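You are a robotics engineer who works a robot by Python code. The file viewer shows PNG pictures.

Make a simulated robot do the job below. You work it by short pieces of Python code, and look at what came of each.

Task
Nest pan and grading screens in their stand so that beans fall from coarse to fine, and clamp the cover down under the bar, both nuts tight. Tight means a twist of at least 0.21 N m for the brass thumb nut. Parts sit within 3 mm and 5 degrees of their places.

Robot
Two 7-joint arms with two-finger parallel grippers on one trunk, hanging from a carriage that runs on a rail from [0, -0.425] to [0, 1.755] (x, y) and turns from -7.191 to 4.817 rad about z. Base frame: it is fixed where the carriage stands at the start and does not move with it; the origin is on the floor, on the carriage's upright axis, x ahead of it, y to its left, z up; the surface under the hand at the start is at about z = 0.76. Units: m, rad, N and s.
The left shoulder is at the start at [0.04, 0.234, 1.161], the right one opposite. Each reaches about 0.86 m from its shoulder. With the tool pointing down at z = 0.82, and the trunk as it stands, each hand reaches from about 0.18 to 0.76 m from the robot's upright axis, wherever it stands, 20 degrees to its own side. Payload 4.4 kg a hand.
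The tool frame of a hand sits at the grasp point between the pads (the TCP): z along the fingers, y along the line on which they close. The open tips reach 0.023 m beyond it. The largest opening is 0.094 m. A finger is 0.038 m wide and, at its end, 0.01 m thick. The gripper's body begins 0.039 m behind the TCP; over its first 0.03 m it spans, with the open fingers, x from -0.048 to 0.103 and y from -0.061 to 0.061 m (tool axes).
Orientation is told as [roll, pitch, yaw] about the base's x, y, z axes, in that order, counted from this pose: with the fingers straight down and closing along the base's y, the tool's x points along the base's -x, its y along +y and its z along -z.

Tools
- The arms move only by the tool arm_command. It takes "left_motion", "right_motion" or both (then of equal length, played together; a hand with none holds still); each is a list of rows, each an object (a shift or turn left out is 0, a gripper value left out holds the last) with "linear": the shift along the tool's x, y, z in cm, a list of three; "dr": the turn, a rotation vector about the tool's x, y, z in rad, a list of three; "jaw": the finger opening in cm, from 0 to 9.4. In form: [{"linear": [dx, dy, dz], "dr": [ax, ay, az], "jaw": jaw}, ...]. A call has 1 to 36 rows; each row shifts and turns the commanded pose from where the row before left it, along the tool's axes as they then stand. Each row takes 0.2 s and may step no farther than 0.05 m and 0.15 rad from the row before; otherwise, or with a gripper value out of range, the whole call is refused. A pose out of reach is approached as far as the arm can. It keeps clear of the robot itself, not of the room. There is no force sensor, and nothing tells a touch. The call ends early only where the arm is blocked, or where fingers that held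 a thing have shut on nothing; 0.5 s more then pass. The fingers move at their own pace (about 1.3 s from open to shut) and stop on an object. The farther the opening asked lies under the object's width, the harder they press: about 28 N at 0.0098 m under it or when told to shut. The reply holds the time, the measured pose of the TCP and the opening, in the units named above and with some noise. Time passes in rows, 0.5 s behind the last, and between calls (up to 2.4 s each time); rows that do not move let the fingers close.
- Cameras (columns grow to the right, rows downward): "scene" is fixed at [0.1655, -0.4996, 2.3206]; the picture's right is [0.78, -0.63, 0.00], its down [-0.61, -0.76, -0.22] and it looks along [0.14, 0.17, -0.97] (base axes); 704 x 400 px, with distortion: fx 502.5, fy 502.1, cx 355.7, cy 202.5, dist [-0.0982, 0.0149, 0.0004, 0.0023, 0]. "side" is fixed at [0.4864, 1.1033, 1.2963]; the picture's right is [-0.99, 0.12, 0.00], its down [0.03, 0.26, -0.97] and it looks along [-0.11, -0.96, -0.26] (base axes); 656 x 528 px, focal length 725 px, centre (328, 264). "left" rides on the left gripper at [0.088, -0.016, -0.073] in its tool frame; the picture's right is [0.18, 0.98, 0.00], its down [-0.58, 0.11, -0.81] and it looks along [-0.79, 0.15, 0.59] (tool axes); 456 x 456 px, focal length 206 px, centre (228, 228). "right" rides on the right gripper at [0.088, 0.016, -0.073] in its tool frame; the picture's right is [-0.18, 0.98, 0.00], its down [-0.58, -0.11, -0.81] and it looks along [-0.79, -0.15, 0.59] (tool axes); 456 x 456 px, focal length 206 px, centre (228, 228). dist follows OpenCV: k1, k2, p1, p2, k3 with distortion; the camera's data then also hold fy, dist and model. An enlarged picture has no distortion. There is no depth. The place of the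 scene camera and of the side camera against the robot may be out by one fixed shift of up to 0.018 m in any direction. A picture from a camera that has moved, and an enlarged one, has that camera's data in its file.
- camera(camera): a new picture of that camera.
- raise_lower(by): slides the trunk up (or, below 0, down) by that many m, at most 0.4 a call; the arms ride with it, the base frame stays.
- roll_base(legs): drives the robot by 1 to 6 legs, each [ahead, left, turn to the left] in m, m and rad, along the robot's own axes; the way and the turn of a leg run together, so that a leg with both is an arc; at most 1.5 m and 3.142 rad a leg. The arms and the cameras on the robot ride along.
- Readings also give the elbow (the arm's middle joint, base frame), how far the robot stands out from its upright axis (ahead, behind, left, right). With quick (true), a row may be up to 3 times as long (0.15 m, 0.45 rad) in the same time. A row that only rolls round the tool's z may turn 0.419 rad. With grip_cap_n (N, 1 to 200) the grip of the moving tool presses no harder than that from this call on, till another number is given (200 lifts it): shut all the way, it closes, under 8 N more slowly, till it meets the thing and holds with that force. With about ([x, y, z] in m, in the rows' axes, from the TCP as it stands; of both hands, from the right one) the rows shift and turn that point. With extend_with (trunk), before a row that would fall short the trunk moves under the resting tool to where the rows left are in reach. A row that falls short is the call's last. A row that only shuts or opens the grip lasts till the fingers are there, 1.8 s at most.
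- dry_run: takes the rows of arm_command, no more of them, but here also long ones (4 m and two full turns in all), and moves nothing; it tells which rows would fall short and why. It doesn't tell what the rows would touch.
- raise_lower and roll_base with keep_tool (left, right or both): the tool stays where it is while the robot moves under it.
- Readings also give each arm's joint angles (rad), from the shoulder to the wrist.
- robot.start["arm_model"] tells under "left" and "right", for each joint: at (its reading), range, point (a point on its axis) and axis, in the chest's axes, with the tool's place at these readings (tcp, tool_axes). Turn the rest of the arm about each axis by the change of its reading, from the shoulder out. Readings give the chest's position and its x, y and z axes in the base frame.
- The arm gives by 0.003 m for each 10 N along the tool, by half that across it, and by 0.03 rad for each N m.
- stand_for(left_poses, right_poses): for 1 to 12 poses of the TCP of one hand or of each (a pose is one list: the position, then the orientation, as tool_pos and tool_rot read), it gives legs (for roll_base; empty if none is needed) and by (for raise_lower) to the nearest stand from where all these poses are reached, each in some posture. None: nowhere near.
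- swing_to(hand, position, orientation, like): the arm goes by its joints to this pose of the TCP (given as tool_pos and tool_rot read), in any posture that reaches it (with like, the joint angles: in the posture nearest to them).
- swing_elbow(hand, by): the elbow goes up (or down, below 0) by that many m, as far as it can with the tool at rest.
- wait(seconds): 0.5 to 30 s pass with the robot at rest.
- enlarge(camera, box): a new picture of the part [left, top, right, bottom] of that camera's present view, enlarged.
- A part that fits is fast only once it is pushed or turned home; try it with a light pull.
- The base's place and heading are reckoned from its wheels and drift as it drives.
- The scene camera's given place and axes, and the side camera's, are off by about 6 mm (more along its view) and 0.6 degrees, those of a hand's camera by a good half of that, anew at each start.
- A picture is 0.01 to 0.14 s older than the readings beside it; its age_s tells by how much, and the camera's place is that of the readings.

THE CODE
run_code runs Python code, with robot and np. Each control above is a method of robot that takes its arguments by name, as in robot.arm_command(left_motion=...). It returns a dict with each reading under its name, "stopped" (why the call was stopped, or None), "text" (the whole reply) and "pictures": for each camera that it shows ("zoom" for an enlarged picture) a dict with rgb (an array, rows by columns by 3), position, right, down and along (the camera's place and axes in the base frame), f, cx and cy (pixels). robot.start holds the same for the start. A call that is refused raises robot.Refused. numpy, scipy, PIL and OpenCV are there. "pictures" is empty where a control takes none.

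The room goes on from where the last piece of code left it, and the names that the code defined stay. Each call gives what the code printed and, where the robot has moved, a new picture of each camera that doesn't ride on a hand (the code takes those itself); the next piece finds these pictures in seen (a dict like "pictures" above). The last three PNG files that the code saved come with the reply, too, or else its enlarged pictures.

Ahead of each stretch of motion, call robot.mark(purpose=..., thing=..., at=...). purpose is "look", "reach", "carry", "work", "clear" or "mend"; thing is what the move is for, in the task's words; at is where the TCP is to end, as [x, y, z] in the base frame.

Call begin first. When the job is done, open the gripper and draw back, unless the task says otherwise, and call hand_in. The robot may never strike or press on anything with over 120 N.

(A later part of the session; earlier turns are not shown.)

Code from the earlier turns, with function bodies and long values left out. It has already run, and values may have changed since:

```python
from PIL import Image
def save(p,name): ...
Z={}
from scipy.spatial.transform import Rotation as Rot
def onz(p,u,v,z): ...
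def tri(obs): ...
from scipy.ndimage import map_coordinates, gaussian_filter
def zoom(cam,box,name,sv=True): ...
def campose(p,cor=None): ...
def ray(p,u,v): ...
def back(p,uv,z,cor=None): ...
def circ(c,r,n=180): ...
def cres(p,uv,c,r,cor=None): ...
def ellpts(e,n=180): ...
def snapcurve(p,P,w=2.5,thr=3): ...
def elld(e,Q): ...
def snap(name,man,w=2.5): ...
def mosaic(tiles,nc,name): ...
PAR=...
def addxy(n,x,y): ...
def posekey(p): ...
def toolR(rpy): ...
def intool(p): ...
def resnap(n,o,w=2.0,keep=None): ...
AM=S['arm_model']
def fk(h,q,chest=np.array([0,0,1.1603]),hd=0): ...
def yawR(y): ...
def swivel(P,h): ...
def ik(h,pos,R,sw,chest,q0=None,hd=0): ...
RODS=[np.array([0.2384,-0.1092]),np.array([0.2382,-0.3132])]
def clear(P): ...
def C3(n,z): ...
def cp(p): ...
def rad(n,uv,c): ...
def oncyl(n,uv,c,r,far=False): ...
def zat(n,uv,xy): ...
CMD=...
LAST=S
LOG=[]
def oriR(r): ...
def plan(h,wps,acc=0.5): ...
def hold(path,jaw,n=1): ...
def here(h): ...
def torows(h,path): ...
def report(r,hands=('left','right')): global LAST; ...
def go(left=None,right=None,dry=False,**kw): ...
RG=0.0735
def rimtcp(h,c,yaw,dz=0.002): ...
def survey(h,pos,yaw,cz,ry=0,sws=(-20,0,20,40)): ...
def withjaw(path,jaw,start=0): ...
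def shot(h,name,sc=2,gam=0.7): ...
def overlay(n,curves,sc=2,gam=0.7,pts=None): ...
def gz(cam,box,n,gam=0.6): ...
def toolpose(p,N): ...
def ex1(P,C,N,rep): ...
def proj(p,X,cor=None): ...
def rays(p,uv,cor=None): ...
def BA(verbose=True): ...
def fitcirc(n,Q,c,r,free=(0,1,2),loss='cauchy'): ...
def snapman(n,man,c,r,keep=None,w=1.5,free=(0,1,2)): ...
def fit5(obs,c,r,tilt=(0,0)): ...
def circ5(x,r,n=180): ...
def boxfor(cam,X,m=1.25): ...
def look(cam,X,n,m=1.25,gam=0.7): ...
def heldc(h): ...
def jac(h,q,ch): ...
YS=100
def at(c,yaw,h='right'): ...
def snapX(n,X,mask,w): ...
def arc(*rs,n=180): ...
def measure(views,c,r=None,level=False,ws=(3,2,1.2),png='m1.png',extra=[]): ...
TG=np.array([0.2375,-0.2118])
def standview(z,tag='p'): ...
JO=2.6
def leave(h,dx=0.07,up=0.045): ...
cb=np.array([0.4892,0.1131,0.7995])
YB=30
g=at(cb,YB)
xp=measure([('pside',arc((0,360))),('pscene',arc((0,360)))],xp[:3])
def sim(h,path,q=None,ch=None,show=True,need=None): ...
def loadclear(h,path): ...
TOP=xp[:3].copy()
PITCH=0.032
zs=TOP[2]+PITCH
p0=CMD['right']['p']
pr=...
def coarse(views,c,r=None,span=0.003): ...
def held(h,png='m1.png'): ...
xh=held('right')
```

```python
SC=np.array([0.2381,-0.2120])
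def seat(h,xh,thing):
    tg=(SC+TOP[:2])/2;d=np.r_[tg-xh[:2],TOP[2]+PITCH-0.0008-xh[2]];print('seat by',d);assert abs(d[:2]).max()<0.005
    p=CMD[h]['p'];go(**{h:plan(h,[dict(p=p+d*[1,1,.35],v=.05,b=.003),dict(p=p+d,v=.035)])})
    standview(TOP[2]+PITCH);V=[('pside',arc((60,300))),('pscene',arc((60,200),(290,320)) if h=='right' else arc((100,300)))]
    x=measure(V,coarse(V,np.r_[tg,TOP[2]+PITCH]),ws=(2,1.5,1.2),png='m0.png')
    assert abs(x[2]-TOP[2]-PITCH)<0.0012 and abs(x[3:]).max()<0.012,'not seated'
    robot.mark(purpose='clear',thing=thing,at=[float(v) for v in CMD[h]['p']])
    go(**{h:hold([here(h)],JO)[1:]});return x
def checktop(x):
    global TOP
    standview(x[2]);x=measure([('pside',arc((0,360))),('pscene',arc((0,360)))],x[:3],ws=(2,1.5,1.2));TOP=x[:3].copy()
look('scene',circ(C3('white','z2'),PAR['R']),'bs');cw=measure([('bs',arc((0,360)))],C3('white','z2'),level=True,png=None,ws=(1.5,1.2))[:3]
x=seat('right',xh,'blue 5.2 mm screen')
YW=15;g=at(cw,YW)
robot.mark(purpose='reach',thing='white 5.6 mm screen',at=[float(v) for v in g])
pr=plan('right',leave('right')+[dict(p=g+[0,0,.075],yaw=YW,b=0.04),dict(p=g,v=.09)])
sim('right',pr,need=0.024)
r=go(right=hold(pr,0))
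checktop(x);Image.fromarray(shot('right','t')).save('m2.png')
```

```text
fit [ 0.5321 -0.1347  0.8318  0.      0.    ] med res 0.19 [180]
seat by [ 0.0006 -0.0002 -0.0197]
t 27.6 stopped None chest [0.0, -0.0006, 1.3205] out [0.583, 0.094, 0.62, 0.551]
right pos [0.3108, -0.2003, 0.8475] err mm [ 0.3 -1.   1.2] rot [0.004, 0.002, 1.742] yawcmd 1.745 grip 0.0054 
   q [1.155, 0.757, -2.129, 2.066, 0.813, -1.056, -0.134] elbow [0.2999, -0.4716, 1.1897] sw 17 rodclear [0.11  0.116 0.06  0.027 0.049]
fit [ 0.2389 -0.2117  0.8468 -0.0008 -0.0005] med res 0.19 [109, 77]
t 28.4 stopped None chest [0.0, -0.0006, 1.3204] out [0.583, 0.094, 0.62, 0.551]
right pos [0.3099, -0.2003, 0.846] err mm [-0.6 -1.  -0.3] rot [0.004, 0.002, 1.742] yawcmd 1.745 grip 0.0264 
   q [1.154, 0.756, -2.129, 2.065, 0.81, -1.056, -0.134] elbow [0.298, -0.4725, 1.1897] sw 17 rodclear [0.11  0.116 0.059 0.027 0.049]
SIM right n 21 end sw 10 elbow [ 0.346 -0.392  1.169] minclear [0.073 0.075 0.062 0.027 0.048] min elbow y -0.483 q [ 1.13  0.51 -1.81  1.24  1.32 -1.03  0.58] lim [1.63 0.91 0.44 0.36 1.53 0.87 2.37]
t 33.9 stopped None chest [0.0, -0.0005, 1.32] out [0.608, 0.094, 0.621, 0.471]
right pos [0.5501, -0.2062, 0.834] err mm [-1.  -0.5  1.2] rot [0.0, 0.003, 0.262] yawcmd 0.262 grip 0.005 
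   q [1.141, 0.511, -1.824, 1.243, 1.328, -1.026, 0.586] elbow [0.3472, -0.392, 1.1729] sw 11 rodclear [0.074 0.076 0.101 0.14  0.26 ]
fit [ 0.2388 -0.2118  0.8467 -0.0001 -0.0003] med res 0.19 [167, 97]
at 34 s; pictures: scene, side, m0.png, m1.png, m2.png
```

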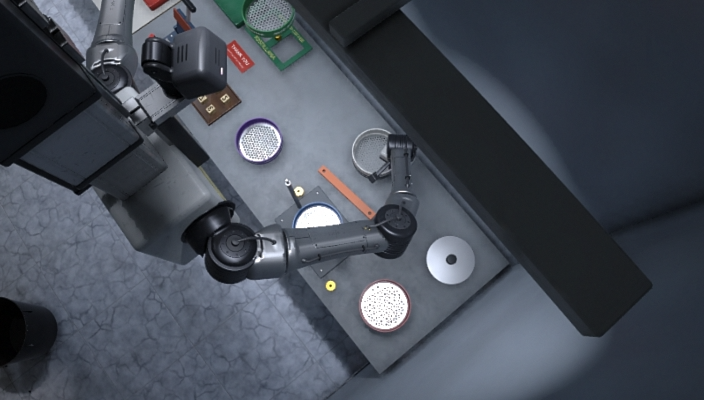

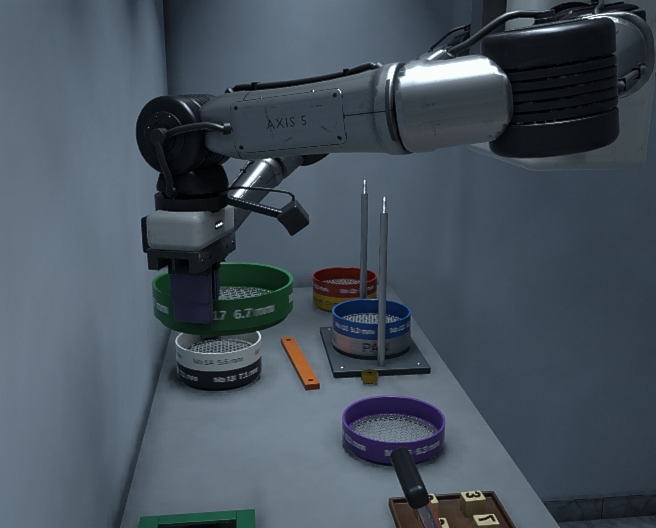

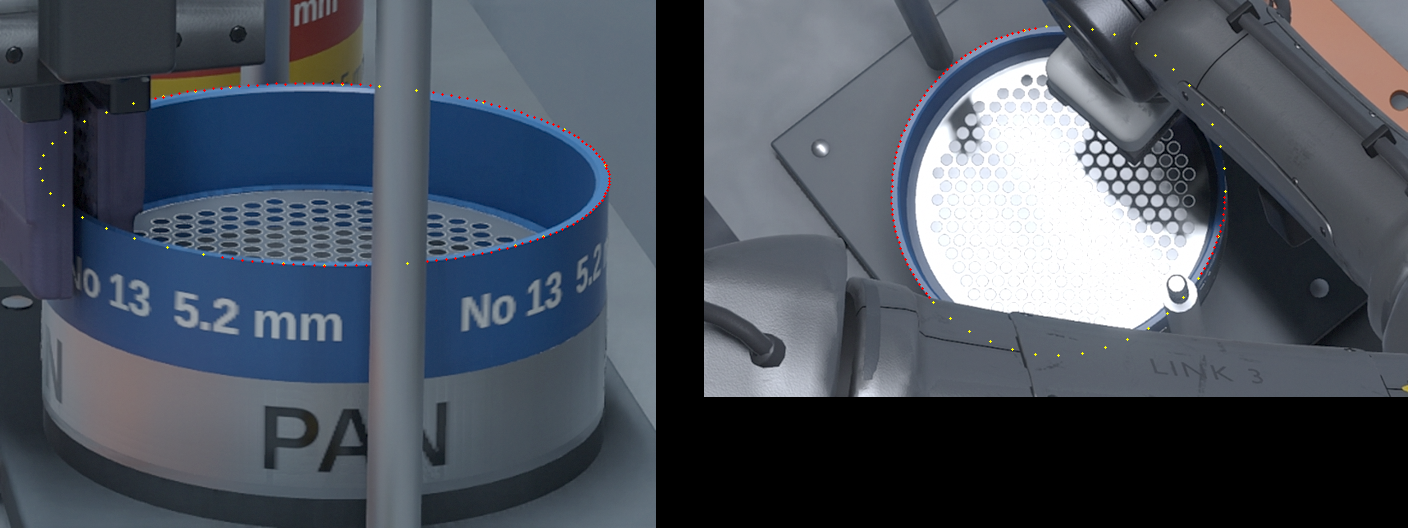

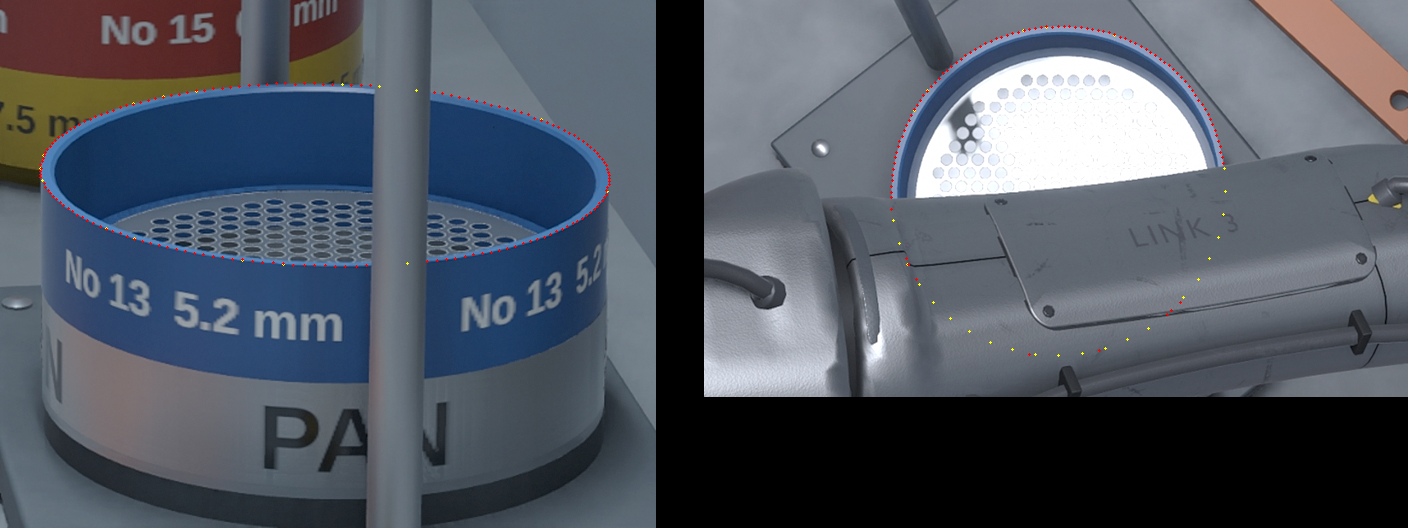

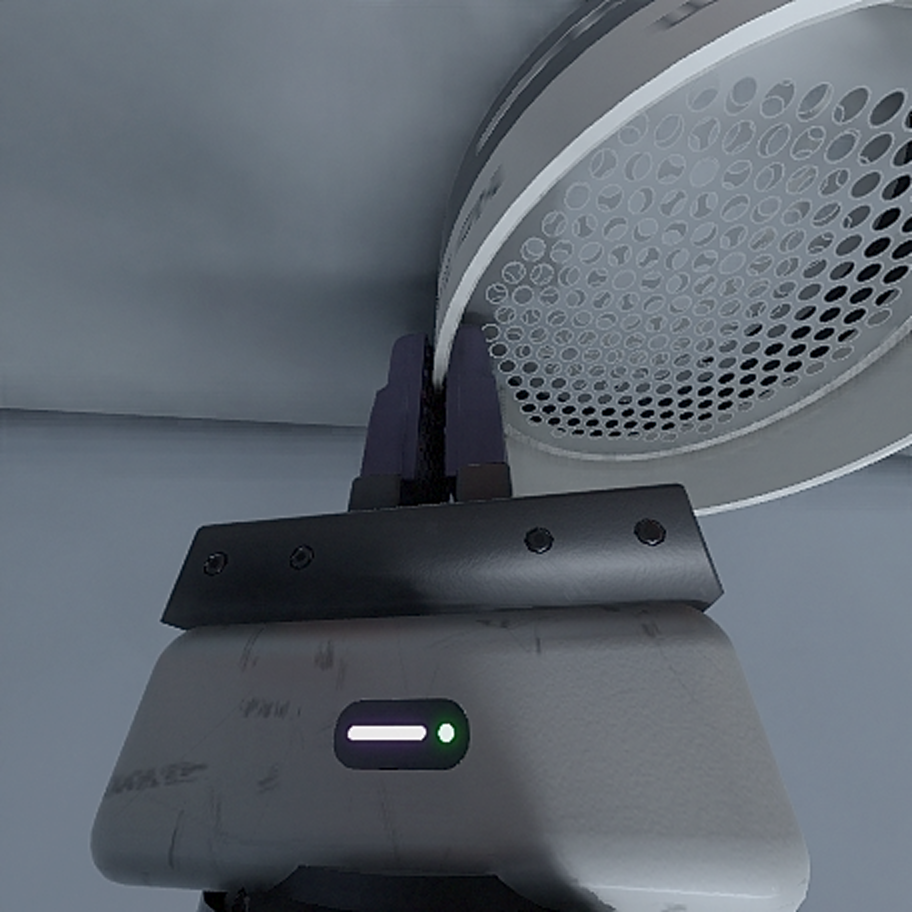

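```python
zs=TOP[2]+PITCH;p0=CMD['right']['p']
pr=plan('right',[dict(p=[p0[0],p0[1],0.885],b=0.03,v=.13),dict(p=at([0.36,TG[1],zs+0.03],YS),yaw=YS,b=0.06,v=.21),dict(p=at([*TG,zs+0.018],YS),v=.13)])
sim('right',pr,need=0.024);loadclear('right',pr)
robot.mark(purpose='carry',thing='white 5.6 mm screen',at=[float(x) for x in at([*TG,zs],YS)])
look('scene',circ(C3('red','z2'),PAR['R']),'bs');cr=measure([('bs',arc((0,360)))],C3('red','z2'),level=True,png=None,ws=(1.5,1.2))[:3]
r=go(right=pr)
xh=held('right')
# preview of the way to the red screen
for YR in(90,110):
    g=at(cr,YR);p=CMD['right']['p']
    pr=plan('right',[dict(p=p+[0,0,.03],b=.02),dict(p=[0.39,-0.25,p[2]+.04],b=0.05),dict(p=[0.385,-0.42,0.93],b=0.06,yaw=YR),dict(p=g+[0,0,.07],b=0.04),dict(p=g,v=.09)]);sim('right',pr)
```

```text
SIM right n 20 end sw 15 elbow [ 0.299 -0.486  1.215] minclear [0.079 0.081 0.078 0.03  0.048] min elbow y -0.486 q [ 1.24  0.81 -2.1   2.2   0.88 -1.14 -0.13] lim [1.63 0.92 0.46 0.32 1.53 0.87 2.38]
load to rods 0.018 max x 0.608
fit [ 0.2474 -0.5187  0.8318  0.      0.    ] med res 0.19 [180]
t 38.3 stopped None chest [0.0, -0.0005, 1.3202] out [0.583, 0.094, 0.621, 0.566]
right pos [0.3088, -0.1995, 0.8996] err mm [-1.1 -0.5  1.9] rot [0.0, 0.002, 1.746] yawcmd 1.745 grip 0.0051 
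   q [1.237, 0.812, -2.096, 2.201, 0.873, -1.143, -0.134] elbow [0.2987, -0.4867, 1.214] sw 15 rodclear [0.131 0.142 0.078 0.029 0.048]
fit [ 0.2377 -0.2122  0.8964  0.0036  0.0003] med res 0.19 [110, 82]
expected [ 0.2375 -0.2118  0.8967] coarse [ 0.2375 -0.2128  0.8962] top [ 0.2388 -0.2118  0.8467]
SIM right n 15 end sw 43 elbow [ 0.149 -0.59   1.263] minclear [0.134 0.146 0.082 0.032 0.048] min elbow y -0.602 q [ 1.25  1.31 -2.23  1.68  1.27 -0.63 -1.02] lim [1.54 1.14 0.34 0.27 1.59 0.84 1.96]
SIM right n 15 end sw 43 elbow [ 0.156 -0.588  1.263] minclear [0.134 0.146 0.082 0.032 0.048] min elbow y -0.600 q [ 1.27  1.29 -2.27  1.75  1.18 -0.64 -1.23] lim [1.51 1.16 0.3  0.27 1.62 0.84 1.72]
at 38 s; pictures: scene, side, m1.png
```

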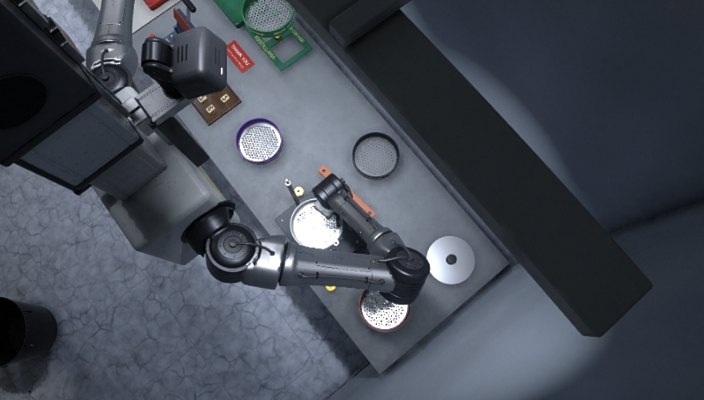

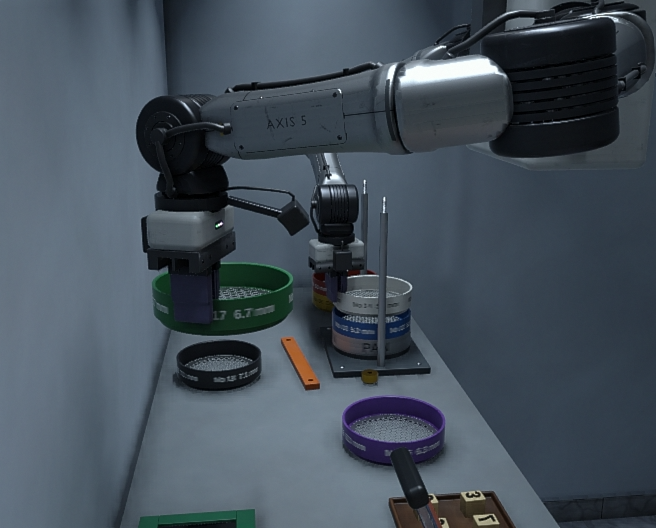

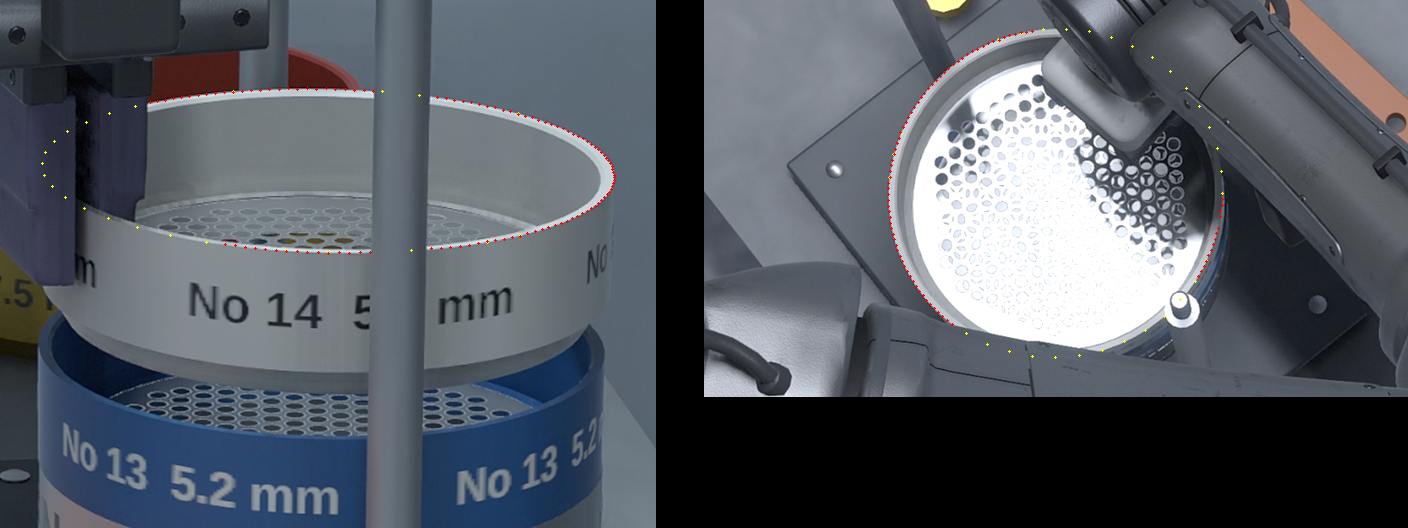

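```python
import copy
def virt(h,path): CMD[h]=dict(p=path[-1][0].copy(),r=path[-1][1].copy(),jaw=path[-1][2])
sv=copy.deepcopy(CMD)
for ry,YS2 in((0.03,100),(0.03,110),(0.045,110)):
    CMD=copy.deepcopy(sv);ch=np.array([0,ry,1.32]);print('=====',ry,YS2)
    g=at(cr,100);p=CMD['right']['p']
    pr=plan('right',[dict(p=p+[0,0,.03],b=.02),dict(p=[0.39,-0.25,p[2]+.04],b=0.05),dict(p=[0.38,-0.42,0.91],b=0.06),dict(p=g+[0,0,.06],b=0.03),dict(p=g,v=.09)]);q=sim('right',pr,ch=ch);virt('right',pr)
    pr=plan('right',[dict(p=g+[0,0,.04],b=.02),dict(p=at([0.37,-0.42,0.89],100),b=.06),dict(p=at([0.37,TG[1],0.94],YS2),yaw=YS2,b=.06),dict(p=at([*TG,0.93],YS2)),dict(p=at([*TG,0.911],YS2))]);q=sim('right',pr,q,ch);loadclear('right',pr);virt('right',pr)
    g=at(C3('purple','z1'),80)
    pr=plan('right',leave('right')+[dict(p=[0.385,0.0,0.93],b=.06),dict(p=g+[0,0,.07],yaw=80),dict(p=g)]);q=sim('right',pr,q,ch);virt('right',pr)
    pr=plan('right',[dict(p=g+[0,0,.05],b=.02),dict(p=at([0.37,0.0,0.92],95),yaw=95,b=.06),dict(p=at([0.37,TG[1],0.97],YS2),yaw=YS2,b=.06),dict(p=at([*TG,0.96],YS2)),dict(p=at([*TG,0.943],YS2))]);q=sim('right',pr,q,ch);loadclear('right',pr)
CMD=sv
```

```text
===== 0.03 100
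SIM right n 14 end sw 45 elbow [ 0.146 -0.561  1.266] minclear [0.136 0.143 0.076 0.027 0.048] min elbow y -0.571 q [ 1.27  1.32 -2.26  1.64  1.34 -0.61 -1.27] lim [1.54 1.14 0.31 0.27 1.52 0.88 1.71]
SIM right n 16 end sw 20 elbow [ 0.283 -0.479  1.24 ] minclear [0.141 0.148 0.083 0.032 0.048] min elbow y -0.568 q [ 1.32  0.89 -2.17  2.24  0.9  -1.1  -0.18] lim [1.52 1.18 0.31 0.26 1.49 0.9  1.72]
load to rods 0.018 max x 0.446
SIM right n 17 end sw -4 elbow [ 0.35  -0.159  1.112] minclear [0.045 0.043 0.061 0.036 0.048] min elbow y -0.488 q [ 1.02 -0.04 -2.    1.4   1.03 -1.14  0.3 ] lim [1.48 0.36 0.4  0.21 1.68 0.77 2.65]
SIM right n 17 end sw 17 elbow [ 0.275 -0.489  1.252] minclear [0.05  0.048 0.065 0.044 0.049] min elbow y -0.491 q [ 1.36  0.93 -2.11  2.3   0.95 -1.16 -0.21] lim [1.51 0.36 0.45 0.19 1.59 0.79 2.55]
load to rods 0.018 max x 0.446
===== 0.03 110
SIM right n 14 end sw 45 elbow [ 0.146 -0.561  1.266] minclear [0.136 0.143 0.076 0.027 0.048] min elbow y -0.571 q [ 1.27  1.32 -2.26  1.64  1.34 -0.61 -1.27] lim [1.54 1.14 0.31 0.27 1.52 0.88 1.71]
SIM right n 16 end sw 19 elbow [ 0.294 -0.469  1.238] minclear [0.136 0.142 0.078 0.036 0.036] min elbow y -0.568 q [ 1.32  0.85 -2.17  2.24  0.89 -1.1  -0.31] lim [1.51 1.18 0.31 0.25 1.49 0.89 1.72]
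load to rods 0.018 max x 0.446
SIM right n 18 end sw -5 elbow [ 0.348 -0.161  1.109] minclear [0.044 0.041 0.06  0.039 0.036] min elbow y -0.478 q [ 1.   -0.04 -1.99  1.4   1.02 -1.15  0.29] lim [1.47 0.36 0.4  0.2  1.69 0.75 2.55]
SIM right n 17 end sw 16 elbow [ 0.285 -0.48   1.249] minclear [0.048 0.046 0.064 0.047 0.038] min elbow y -0.482 q [ 1.35  0.9  -2.11  2.31  0.95 -1.17 -0.34] lim [1.51 0.37 0.45 0.18 1.6  0.78 2.42]
load to rods 0.018 max x 0.446
===== 0.045 110
SIM right n 14 end sw 46 elbow [ 0.143 -0.547  1.267] minclear [0.138 0.141 0.074 0.025 0.048] min elbow y -0.557 q [ 1.27  1.33 -2.26  1.6   1.4  -0.6  -1.35] lim [1.53 1.13 0.3  0.27 1.47 0.89 1.65]
SIM right n 16 end sw 21 elbow [ 0.283 -0.466  1.243] minclear [0.137 0.141 0.076 0.034 0.036] min elbow y -0.554 q [ 1.34  0.89 -2.19  2.24  0.89 -1.09 -0.35] lim [1.5  1.17 0.31 0.25 1.47 0.91 1.65]
load to rods 0.018 max x 0.446
SIM right n 18 end sw -4 elbow [ 0.35 -0.16  1.11] minclear [0.043 0.043 0.062 0.038 0.036] min elbow y -0.474 q [ 1.01 -0.   -1.99  1.45  1.01 -1.15  0.3 ] lim [1.46 0.4  0.38 0.2  1.69 0.76 2.52]
SIM right n 17 end sw 18 elbow [ 0.273 -0.476  1.254] minclear [0.048 0.048 0.065 0.045 0.038] min elbow y -0.478 q [ 1.36  0.94 -2.13  2.31  0.95 -1.16 -0.38] lim [1.5  0.41 0.44 0.18 1.6  0.78 2.39]
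load to rods 0.018 max x 0.446
at 38 s; pictures: none, as the robot has not moved
```

```python
xh[0]+=0.0004
x=seat('right',xh,'white 5.6 mm screen')
g=at(cr,100)
robot.mark(purpose='reach',thing='red 6.0 mm screen',at=[float(v) for v in g])
p=CMD['right']['p']
pr=plan('right',[dict(p=p+[0,0,.045],b=.02,v=.12),dict(p=[0.385,-0.22,p[2]+.05],b=0.045),dict(p=[0.385,-0.31,0.925])])
sim('right',pr,need=0.024);go(right=pr)
checktop(x)
r=robot.roll_base(legs=[[0,0.04,0]],keep_tool='both');report(r);print(r['robot x, y, heading'],r['chest axes'])
```

```text
seat by [ 0.0004  0.0003 -0.0185]
t 39.2 stopped None chest [0.0, -0.0005, 1.3203] out [0.583, 0.094, 0.621, 0.561]
right pos [0.3114, -0.1991, 0.8813] err mm [ 1.2 -0.3  2. ] rot [0.0, 0.0, 1.748] yawcmd 1.745 grip 0.0051 
   q [1.203, 0.794, -2.101, 2.154, 0.852, -1.117, -0.141] elbow [0.2975, -0.4826, 1.2079] sw 15 rodclear [0.123 0.133 0.071 0.027 0.048]
fit [ 0.2385 -0.2118  0.8788 -0.001  -0.0011] med res 0.21 [110, 81]
t 40.0 stopped None chest [0.0, -0.0006, 1.3202] out [0.583, 0.094, 0.621, 0.561]
right pos [0.3102, -0.199, 0.8807] err mm [-0.  -0.2  1.4] rot [0.0, 0.0, 1.748] yawcmd 1.745 grip 0.026 
   q [1.201, 0.794, -2.101, 2.154, 0.848, -1.115, -0.141] elbow [0.2961, -0.4838, 1.203] sw 15 rodclear [0.123 0.132 0.07  0.027 0.048]
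SIM right n 8 end sw 22 elbow [ 0.246 -0.545  1.268] minclear [0.126 0.136 0.074 0.028 0.048] min elbow y -0.545 q [ 1.4   1.04 -2.1   2.03  1.14 -1.02 -0.6 ] lim [1.57 1.2  0.47 0.29 1.73 0.85 2.4 ]
t 42.1 stopped None chest [0.0001, -0.0005, 1.3204] out [0.583, 0.094, 0.621, 0.624]
right pos [0.3859, -0.3105, 0.9267] err mm [ 0.9 -0.5  1.7] rot [0.0, -0.001, 1.748] yawcmd 1.745 grip 0.026 
   q [1.405, 1.042, -2.11, 2.035, 1.138, -1.018, -0.607] elbow [0.2488, -0.5422, 1.2724] sw 22 rodclear [0.184 0.213 0.16  0.089 0.08 ]
fit [ 0.2384 -0.2118  0.8786 -0.0001 -0.0003] med res 0.19 [169, 177]
t 43.7 stopped None chest [-0.001, 0.04, 1.3214] out [0.584, 0.094, 0.611, 0.641]
left pos [0.5302, 0.4085, 1.0798] err mm [ 0.2 -1.5 -0.2] rot [0.002, 0.0, -0.353] yawcmd -0.349 grip 0.005 
   q [1.391, 1.035, -1.543, 1.684, 1.463, -1.456, 0.302] elbow [0.2547, 0.5803, 1.2842] sw 2 rodclear [0.435 0.635 0.629 0.567 0.547]
right pos [0.384, -0.3124, 0.9259] err mm [-1.  -2.4  0.9] rot [0.0, 0.0, 1.748] yawcmd 1.745 grip 0.026 
   q [1.414, 1.127, -2.115, 2.002, 1.171, -0.993, -0.735] elbow [0.2207, -0.5201, 1.2738] sw 24 rodclear [0.183 0.2   0.146 0.082 0.079]
[0.0011, 0.042, -0.001] [[1.0, 0.0, -0.0002], [0.0, 1.0, -0.0003], [0.0002, 0.0003, 1.0]]
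at 44 s; pictures: scene, side, m0.png, m1.png
```

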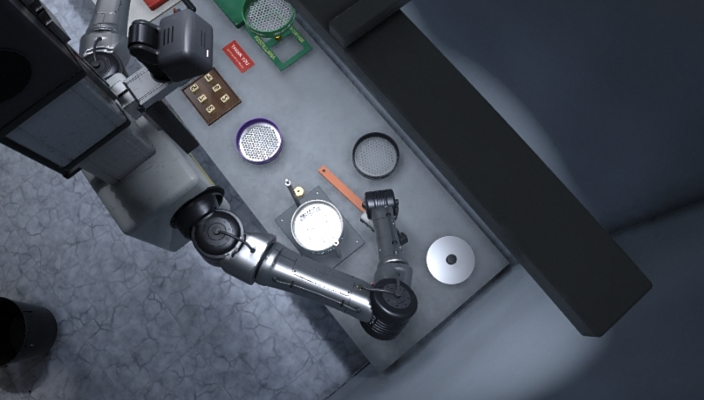

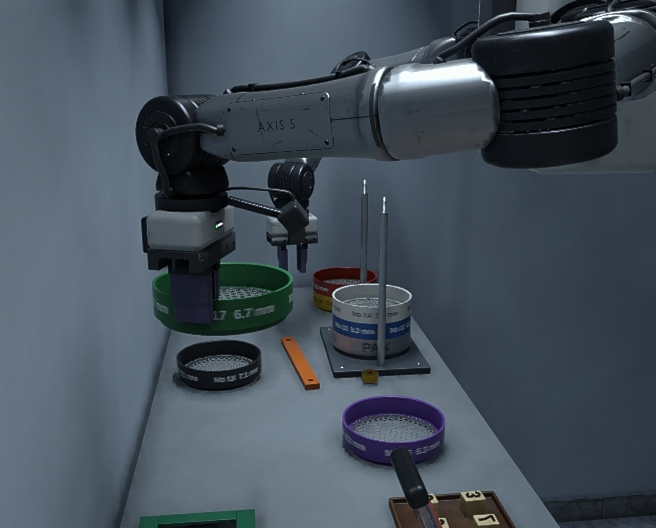

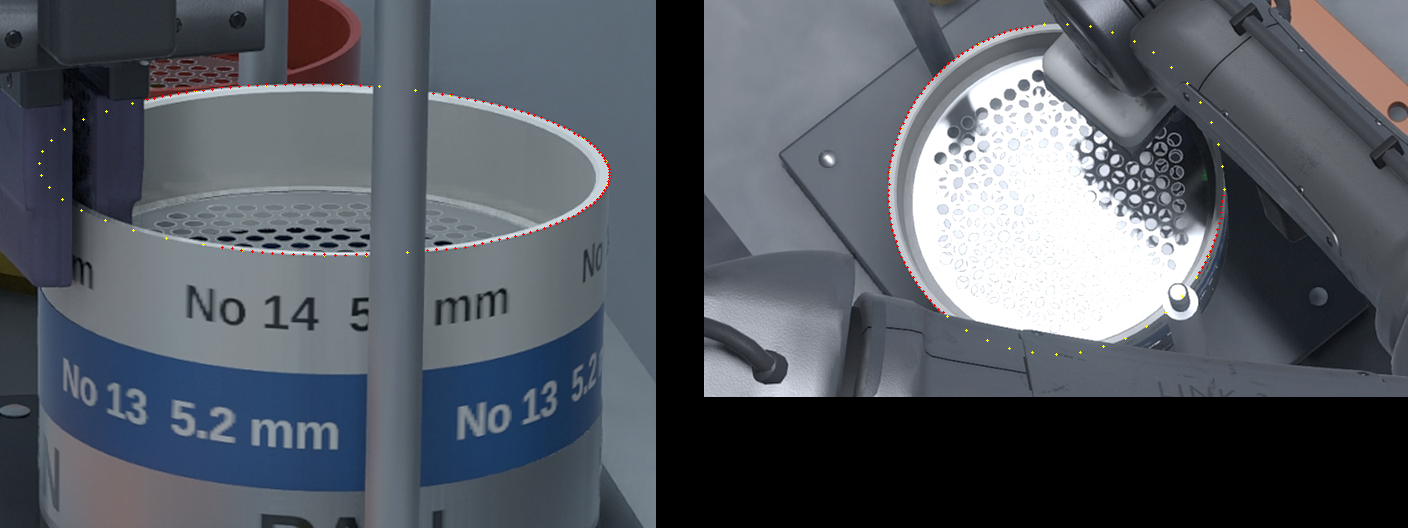

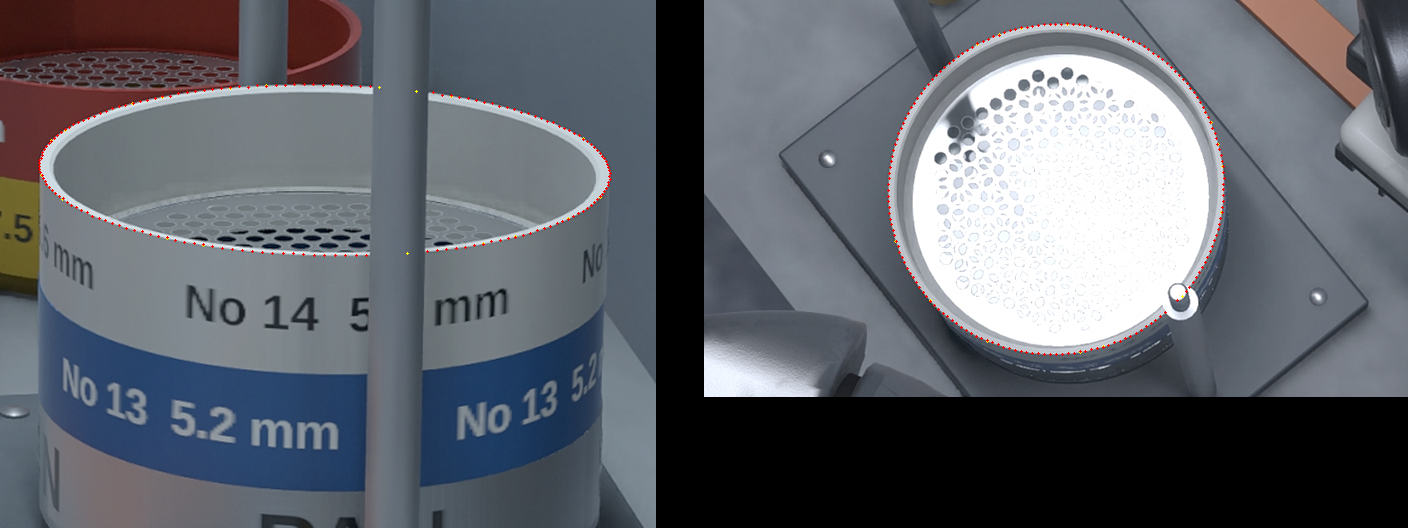

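```python
shot('right','r4')
xx=measure([('r4',arc((-100,100)))],TOP,level=True,png=None,ws=(3,2,1.2));print('rim seen - true',xx[:3]-TOP)
look('scene',circ(C3('white','z1'),PAR['R']),'bs');look('side',circ(C3('white','z1'),PAR['R']),'bd');ck=measure([('bs',arc((0,360))),('bd',arc((0,360)))],C3('white',0.7998),level=True,png=None,ws=(2,1.5,1.2))[:3]
xx=measure([('r4',arc((90,330)))],ck,level=True,png=None,ws=(2,1.2));print('black seen - true',xx[:3]-ck)
t,R=toolpose(Z['r4'],{});print('cam-derived tool - cmd',t-CMD['right']['p'],Rot.from_matrix(R@oriR(CMD['right']['r']).T).as_rotvec())
t,R,_=fk('right',LAST['right_joint angles'],np.array(LAST['chest position']));print('fk - cmd',t-CMD['right']['p'])
for r,c in LOG[-6:]:print([ (1000*(fk(h,r[h+'_joint angles'],np.array(r['chest position']))[0]-c[h][0])).round(1) for h in CMD])
Image.fromarray(overlay('r4',[circ(TOP,PAR['R']),circ(ck,PAR['R']),circ(C3('bar_hole_far','zbar'),.0053,12),circ(C3('bar_hole_near','zbar'),.0053,8)],3)).save('m1.png')
```

```text
fit [ 0.2385 -0.2135  0.8786  0.      0.    ] med res 0.21 [59]
rim seen - true [ 0.0001 -0.0017  0.    ]
fit [ 0.532  -0.1347  0.7999  0.      0.    ] med res 0.21 [158, 175]
fit [ 0.5292 -0.1346  0.7999  0.      0.    ] med res 0.27 [65]
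black seen - true [-0.0029  0.0001  0.    ]
cam-derived tool - cmd [-0.0017 -0.001  -0.0015] [-0.0016 -0.0002  0.0027]
fk - cmd [-0.0007 -0.0006  0.0017]
[array([-0.1, -1.5, -0.6]), array([-0.6,  0.2,  0.3])]
[array([ 0. , -1.2, -0.4]), array([-0.2, -0.8,  1.2])]
[array([-0.1, -1.5, -0.3]), array([-0. , -0.6,  1.4])]
[array([-0.1, -1.6, -0.4]), array([-0.3, -0.3,  0.8])]
[array([ 0.1, -1.2, -0.2]), array([ 0.3, -1. ,  0.7])]
[array([-1. , -1.1,  0.5]), array([-0.7, -0.6,  1.7])]
at 44 s; pictures: m1.png
```

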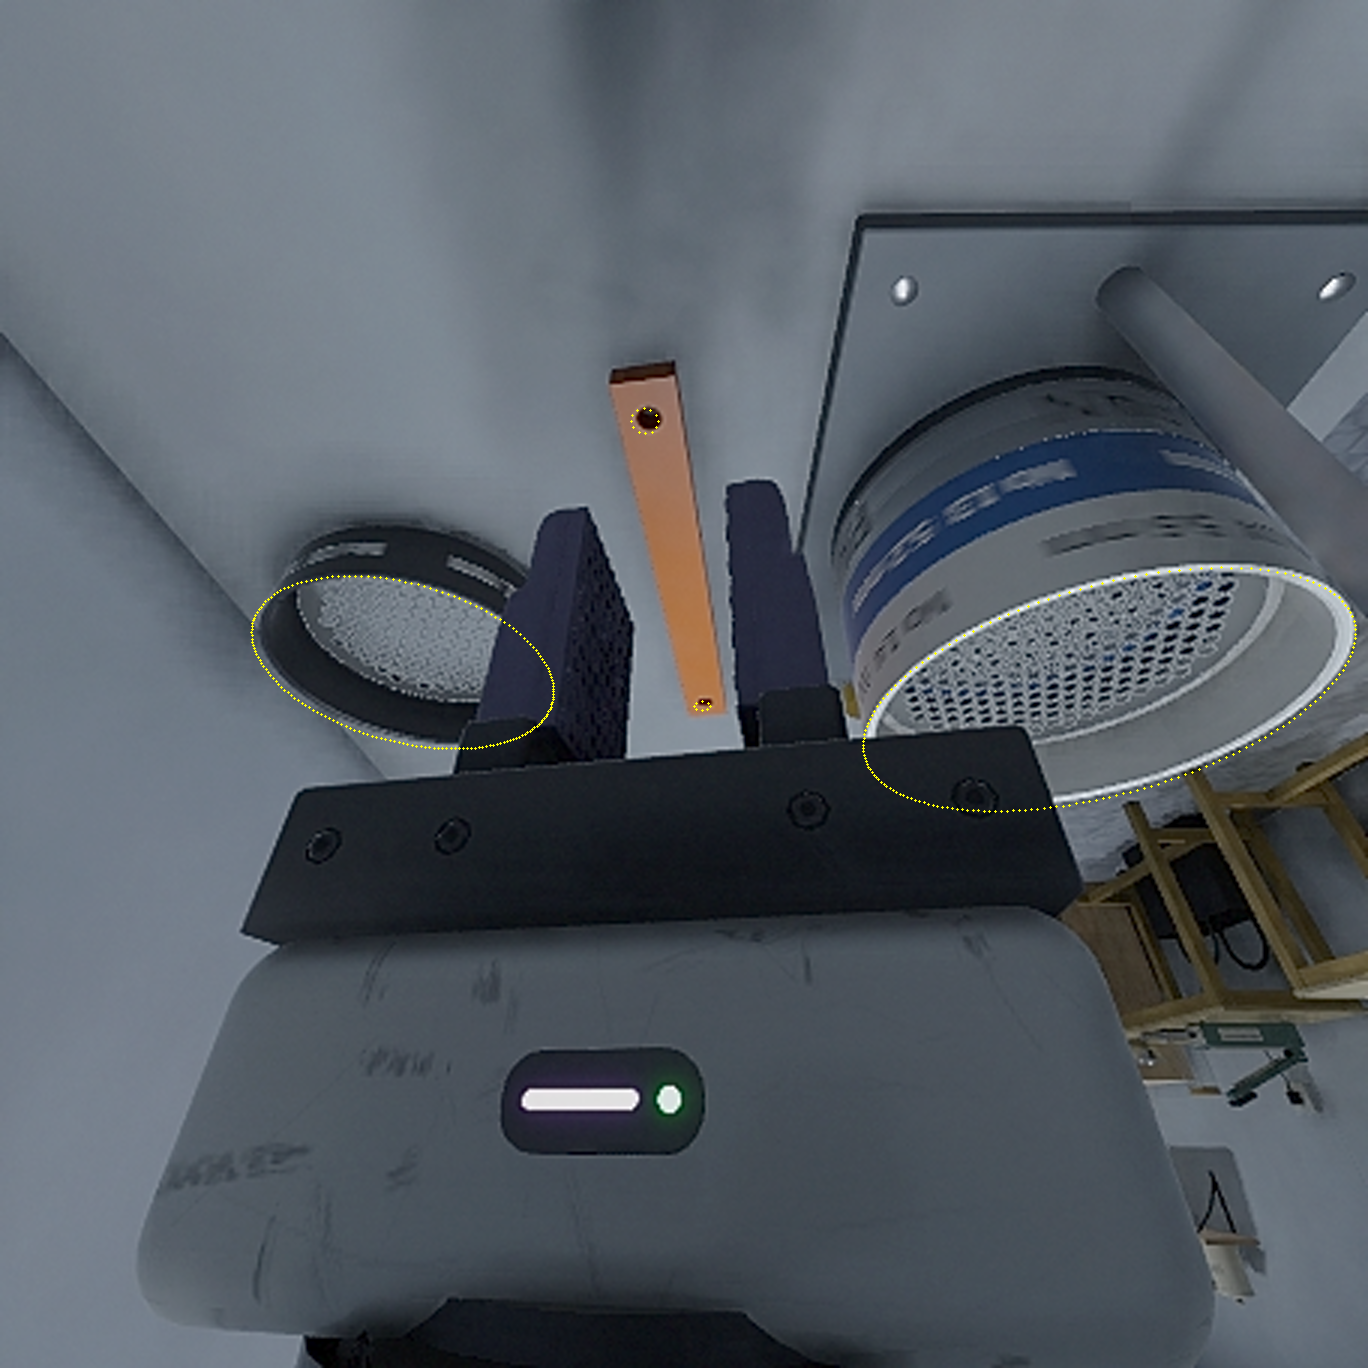

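```python
g=at(cr,100)
pr=plan('right',[dict(p=[0.37,-0.42,0.91],b=0.06),dict(p=g+[0,0,.06],b=0.028),dict(p=g,v=.09)])
sim('right',pr,need=0.024)
r=go(right=hold(pr,0));Image.fromarray(shot('right','t')).save('m2.png')
assert 0.004<r['right_grip_width']<0.007
YS=105;zs=TOP[2]+PITCH
pr=plan('right',[dict(p=g+[0,0,.04],b=.02,v=.12),dict(p=at([0.375,-0.43,0.895],100),b=.07),dict(p=at([0.365,TG[1],zs+.028],YS),yaw=YS,b=.06),dict(p=at([*TG,zs+.018],YS),v=.13)])
sim('right',pr,need=0.024);loadclear('right',pr)
robot.mark(purpose='carry',thing='red 6.0 mm screen',at=[float(x) for x in at([*TG,zs],YS)])
r=go(right=pr)
xh=held('right')
```

```text
SIM right n 10 end sw 45 elbow [ 0.144 -0.551  1.266] minclear [0.184 0.202 0.148 0.083 0.079] min elbow y -0.562 q [ 1.25  1.32 -2.24  1.61  1.38 -0.6  -1.33] lim [1.55 1.13 0.32 0.52 1.49 1.03 1.66]
t 47.2 stopped None chest [-0.0009, 0.0403, 1.3214] out [0.584, 0.094, 0.611, 0.663]
right pos [0.3202, -0.5053, 0.8335] err mm [0.4 0.6 0.7] rot [0.0, -0.001, 1.748] yawcmd 1.745 grip 0.0053 
   q [1.19, 1.337, -2.157, 1.613, 1.363, -0.627, -1.339] elbow [0.1365, -0.5523, 1.2613] sw 43 rodclear [0.204 0.232 0.206 0.162 0.142]
SIM right n 16 end sw 17 elbow [ 0.268 -0.481  1.241] minclear [0.143 0.147 0.081 0.034 0.042] min elbow y -0.559 q [ 1.29  0.94 -2.09  2.27  0.92 -1.15 -0.32] lim [1.58 1.16 0.41 0.24 1.48 0.85 1.66]
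load to rods 0.018 max x 0.448
t 50.8 stopped None chest [-0.001, 0.0403, 1.3212] out [0.584, 0.094, 0.611, 0.6]
right pos [0.3087, -0.1946, 0.9305] err mm [ 0.2 -1.8  0.9] rot [-0.002, 0.002, 1.832] yawcmd 1.833 grip 0.0053 
   q [1.292, 0.951, -2.079, 2.281, 0.92, -1.162, -0.318] elbow [0.267, -0.4859, 1.2387] sw 16 rodclear [0.144 0.149 0.082 0.033 0.042]
fit [ 0.2381 -0.2129  0.9284  0.0052  0.    ] med res 0.19 [98, 78]
expected [ 0.2375 -0.2118  0.9286] coarse [ 0.238  -0.2123  0.9286] top [ 0.2384 -0.2118  0.8786]
at 51 s; pictures: scene, side, m2.png, m1.png
```

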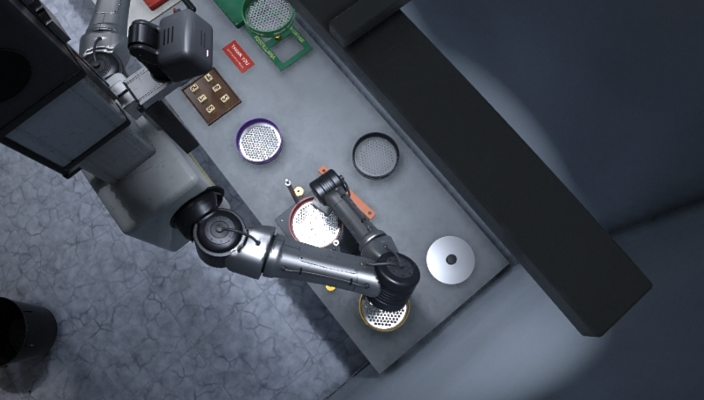

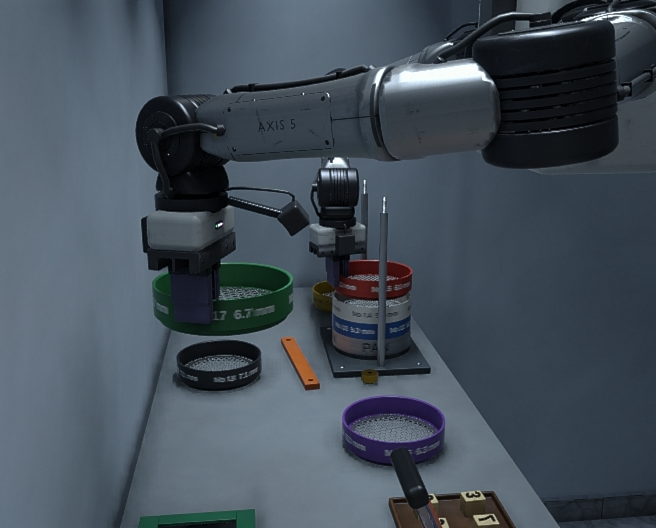

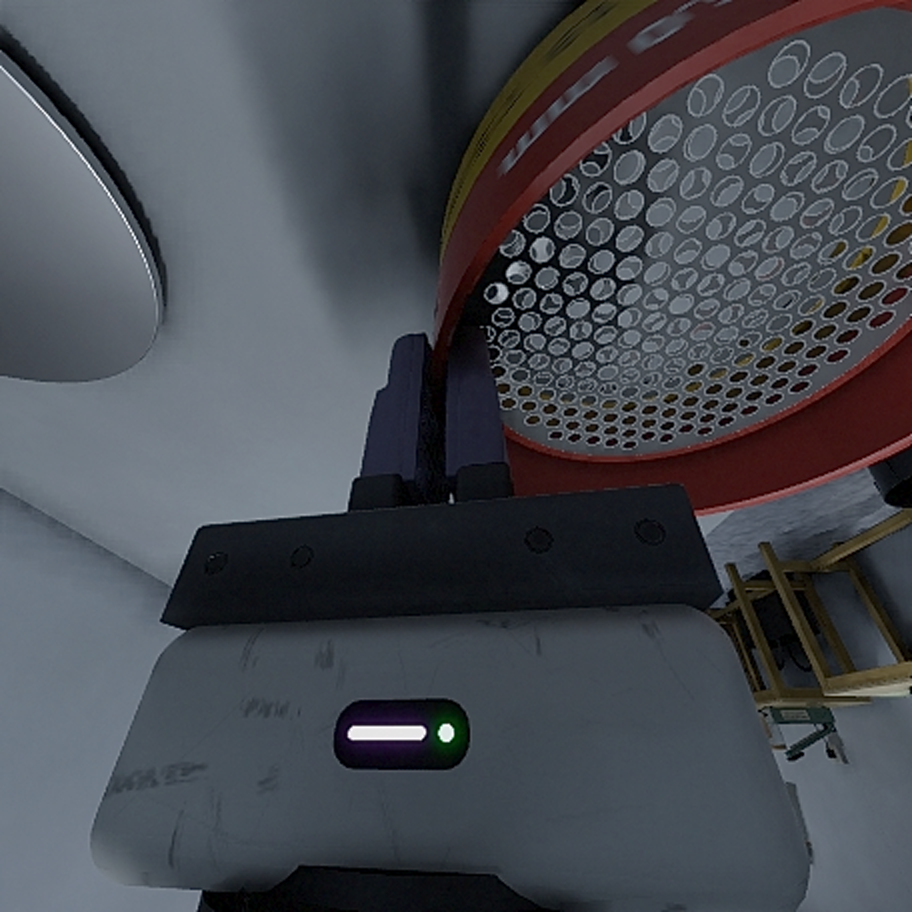

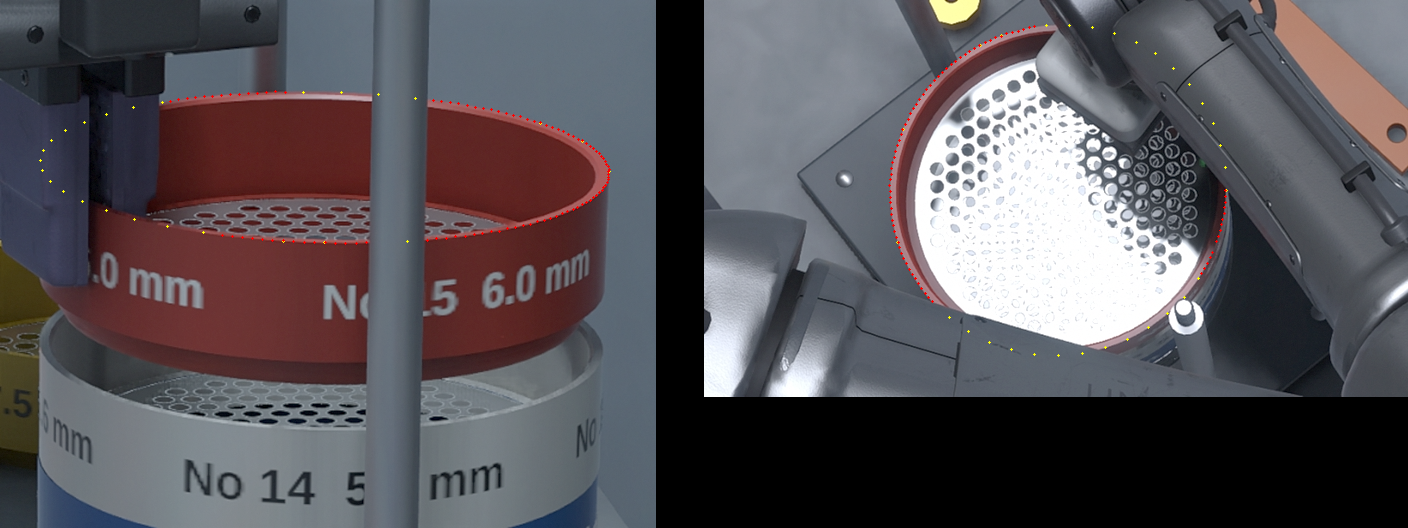

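```python
look('scene',circ(C3('purple','z1'),PAR['R']),'bs');look('side',circ(C3('purple','z1'),PAR['R']),'bd');cpu=measure([('bs',arc((0,360))),('bd',arc((0,360)))],C3('purple',0.7993),level=True,png=None,ws=(2,1.5,1.2))[:3]
xh[0]+=0.0004
x=seat('right',xh,'red 6.0 mm screen')
g=at(cpu,85)
robot.mark(purpose='reach',thing='purple 6.3 mm screen',at=[float(v) for v in g])
p=CMD['right']['p']
pr=plan('right',[dict(p=p+[0,0,.045],b=.02,v=.12),dict(p=[0.375,-0.15,p[2]+.05],b=0.045),dict(p=[0.375,0.0,0.925],b=.06,yaw=92),dict(p=g+[0,0,.07],yaw=85,b=.035),dict(p=g,v=.09)])
sim('right',pr,need=0.024)
r=go(right=hold(pr,0));Image.fromarray(shot('right','t')).save('m2.png')
checktop(x)
assert 0.004<r['right_grip_width']<0.007
zs=TOP[2]+PITCH
pr=plan('right',[dict(p=g+[0,0,.05],b=.03,v=.13),dict(p=at([0.372,-0.01,0.915],95),yaw=95,b=.07),dict(p=at([0.365,TG[1],zs+.028],YS),yaw=YS,b=.06),dict(p=at([*TG,zs+.018],YS),v=.13)])
sim('right',pr,need=0.024);loadclear('right',pr)
robot.mark(purpose='carry',thing='purple 6.3 mm screen',at=[float(x) for x in at([*TG,zs],YS)])
r=go(right=pr)
xh=held('right','m3.png')
```

```text
fit [0.2684 0.144  0.799  0.     0.    ] med res 0.20 [61, 178]
seat by [-0.0003  0.001  -0.0186]
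t 51.8 stopped None chest [0.0003, 0.0408, 1.321] out [0.584, 0.094, 0.611, 0.595]
right pos [0.3092, -0.1924, 0.912] err mm [ 1.  -0.6  0.9] rot [0.001, 0.002, 1.832] yawcmd 1.833 grip 0.0053 
   q [1.272, 0.925, -2.105, 2.239, 0.894, -1.127, -0.309] elbow [0.2678, -0.4763, 1.2332] sw 18 rodclear [0.136 0.14  0.073 0.028 0.042]
fit [ 0.2387 -0.2121  0.9105 -0.0007 -0.0005] med res 0.20 [100, 76]
t 52.5 stopped None chest [0.0003, 0.0408, 1.3209] out [0.584, 0.094, 0.611, 0.595]
right pos [0.3081, -0.1936, 0.9105] err mm [-0.1 -1.8 -0.6] rot [0.001, 0.002, 1.832] yawcmd 1.833 grip 0.0261 
   q [1.269, 0.925, -2.105, 2.238, 0.892, -1.126, -0.309] elbow [0.2678, -0.4763, 1.2332] sw 18 rodclear [0.136 0.139 0.073 0.027 0.042]
SIM right n 16 end sw -7 elbow [ 0.344 -0.157  1.103] minclear [0.036 0.035 0.056 0.031 0.041] min elbow y -0.483 q [ 0.98 -0.02 -1.95  1.41  0.99 -1.18  0.19] lim [1.59 0.38 0.47 0.21 1.74 0.72 2.66]
t 57.0 stopped None chest [0.0008, 0.0417, 1.3215] out [0.584, 0.094, 0.611, 0.299]
right pos [0.3417, 0.1358, 0.8008] err mm [ 0.1 -1.8  0.8] rot [-0.001, -0.001, 1.489] yawcmd 1.484 grip 0.0051 
   q [0.976, -0.014, -1.948, 1.417, 0.988, -1.178, 0.176] elbow [0.3429, -0.1587, 1.1018] sw -8 rodclear [0.036 0.036 0.056 0.078 0.2  ]
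fit [ 0.2386 -0.2123  0.9105  0.0002  0.    ] med res 0.21 [117, 143]
SIM right n 17 end sw 14 elbow [ 0.26  -0.49   1.251] minclear [0.04  0.039 0.059 0.049 0.048] min elbow y -0.490 q [ 1.32  0.99 -2.03  2.34  0.98 -1.22 -0.34] lim [1.57 0.39 0.54 0.17 1.63 0.75 2.45]
load to rods 0.018 max x 0.445
t 60.9 stopped None chest [0.0008, 0.0417, 1.3214] out [0.584, 0.094, 0.611, 0.607]
right pos [0.3083, -0.1929, 0.9628] err mm [-0.2 -0.1  1.3] rot [-0.005, -0.001, 1.836] yawcmd 1.833 grip 0.0051 
   q [1.312, 0.99, -2.014, 2.346, 0.976, -1.225, -0.34] elbow [0.2576, -0.4916, 1.25] sw 14 rodclear [0.152 0.159 0.094 0.048 0.047]
fit [ 0.2384 -0.2127  0.9607  0.0087  0.0001] med res 0.22 [96, 85]
expected [ 0.2375 -0.2118  0.9605] coarse [ 0.2385 -0.2123  0.9605] top [ 0.2386 -0.2123  0.9105]
at 61 s; pictures: scene, side, m2.png, m1.png, m3.png
```

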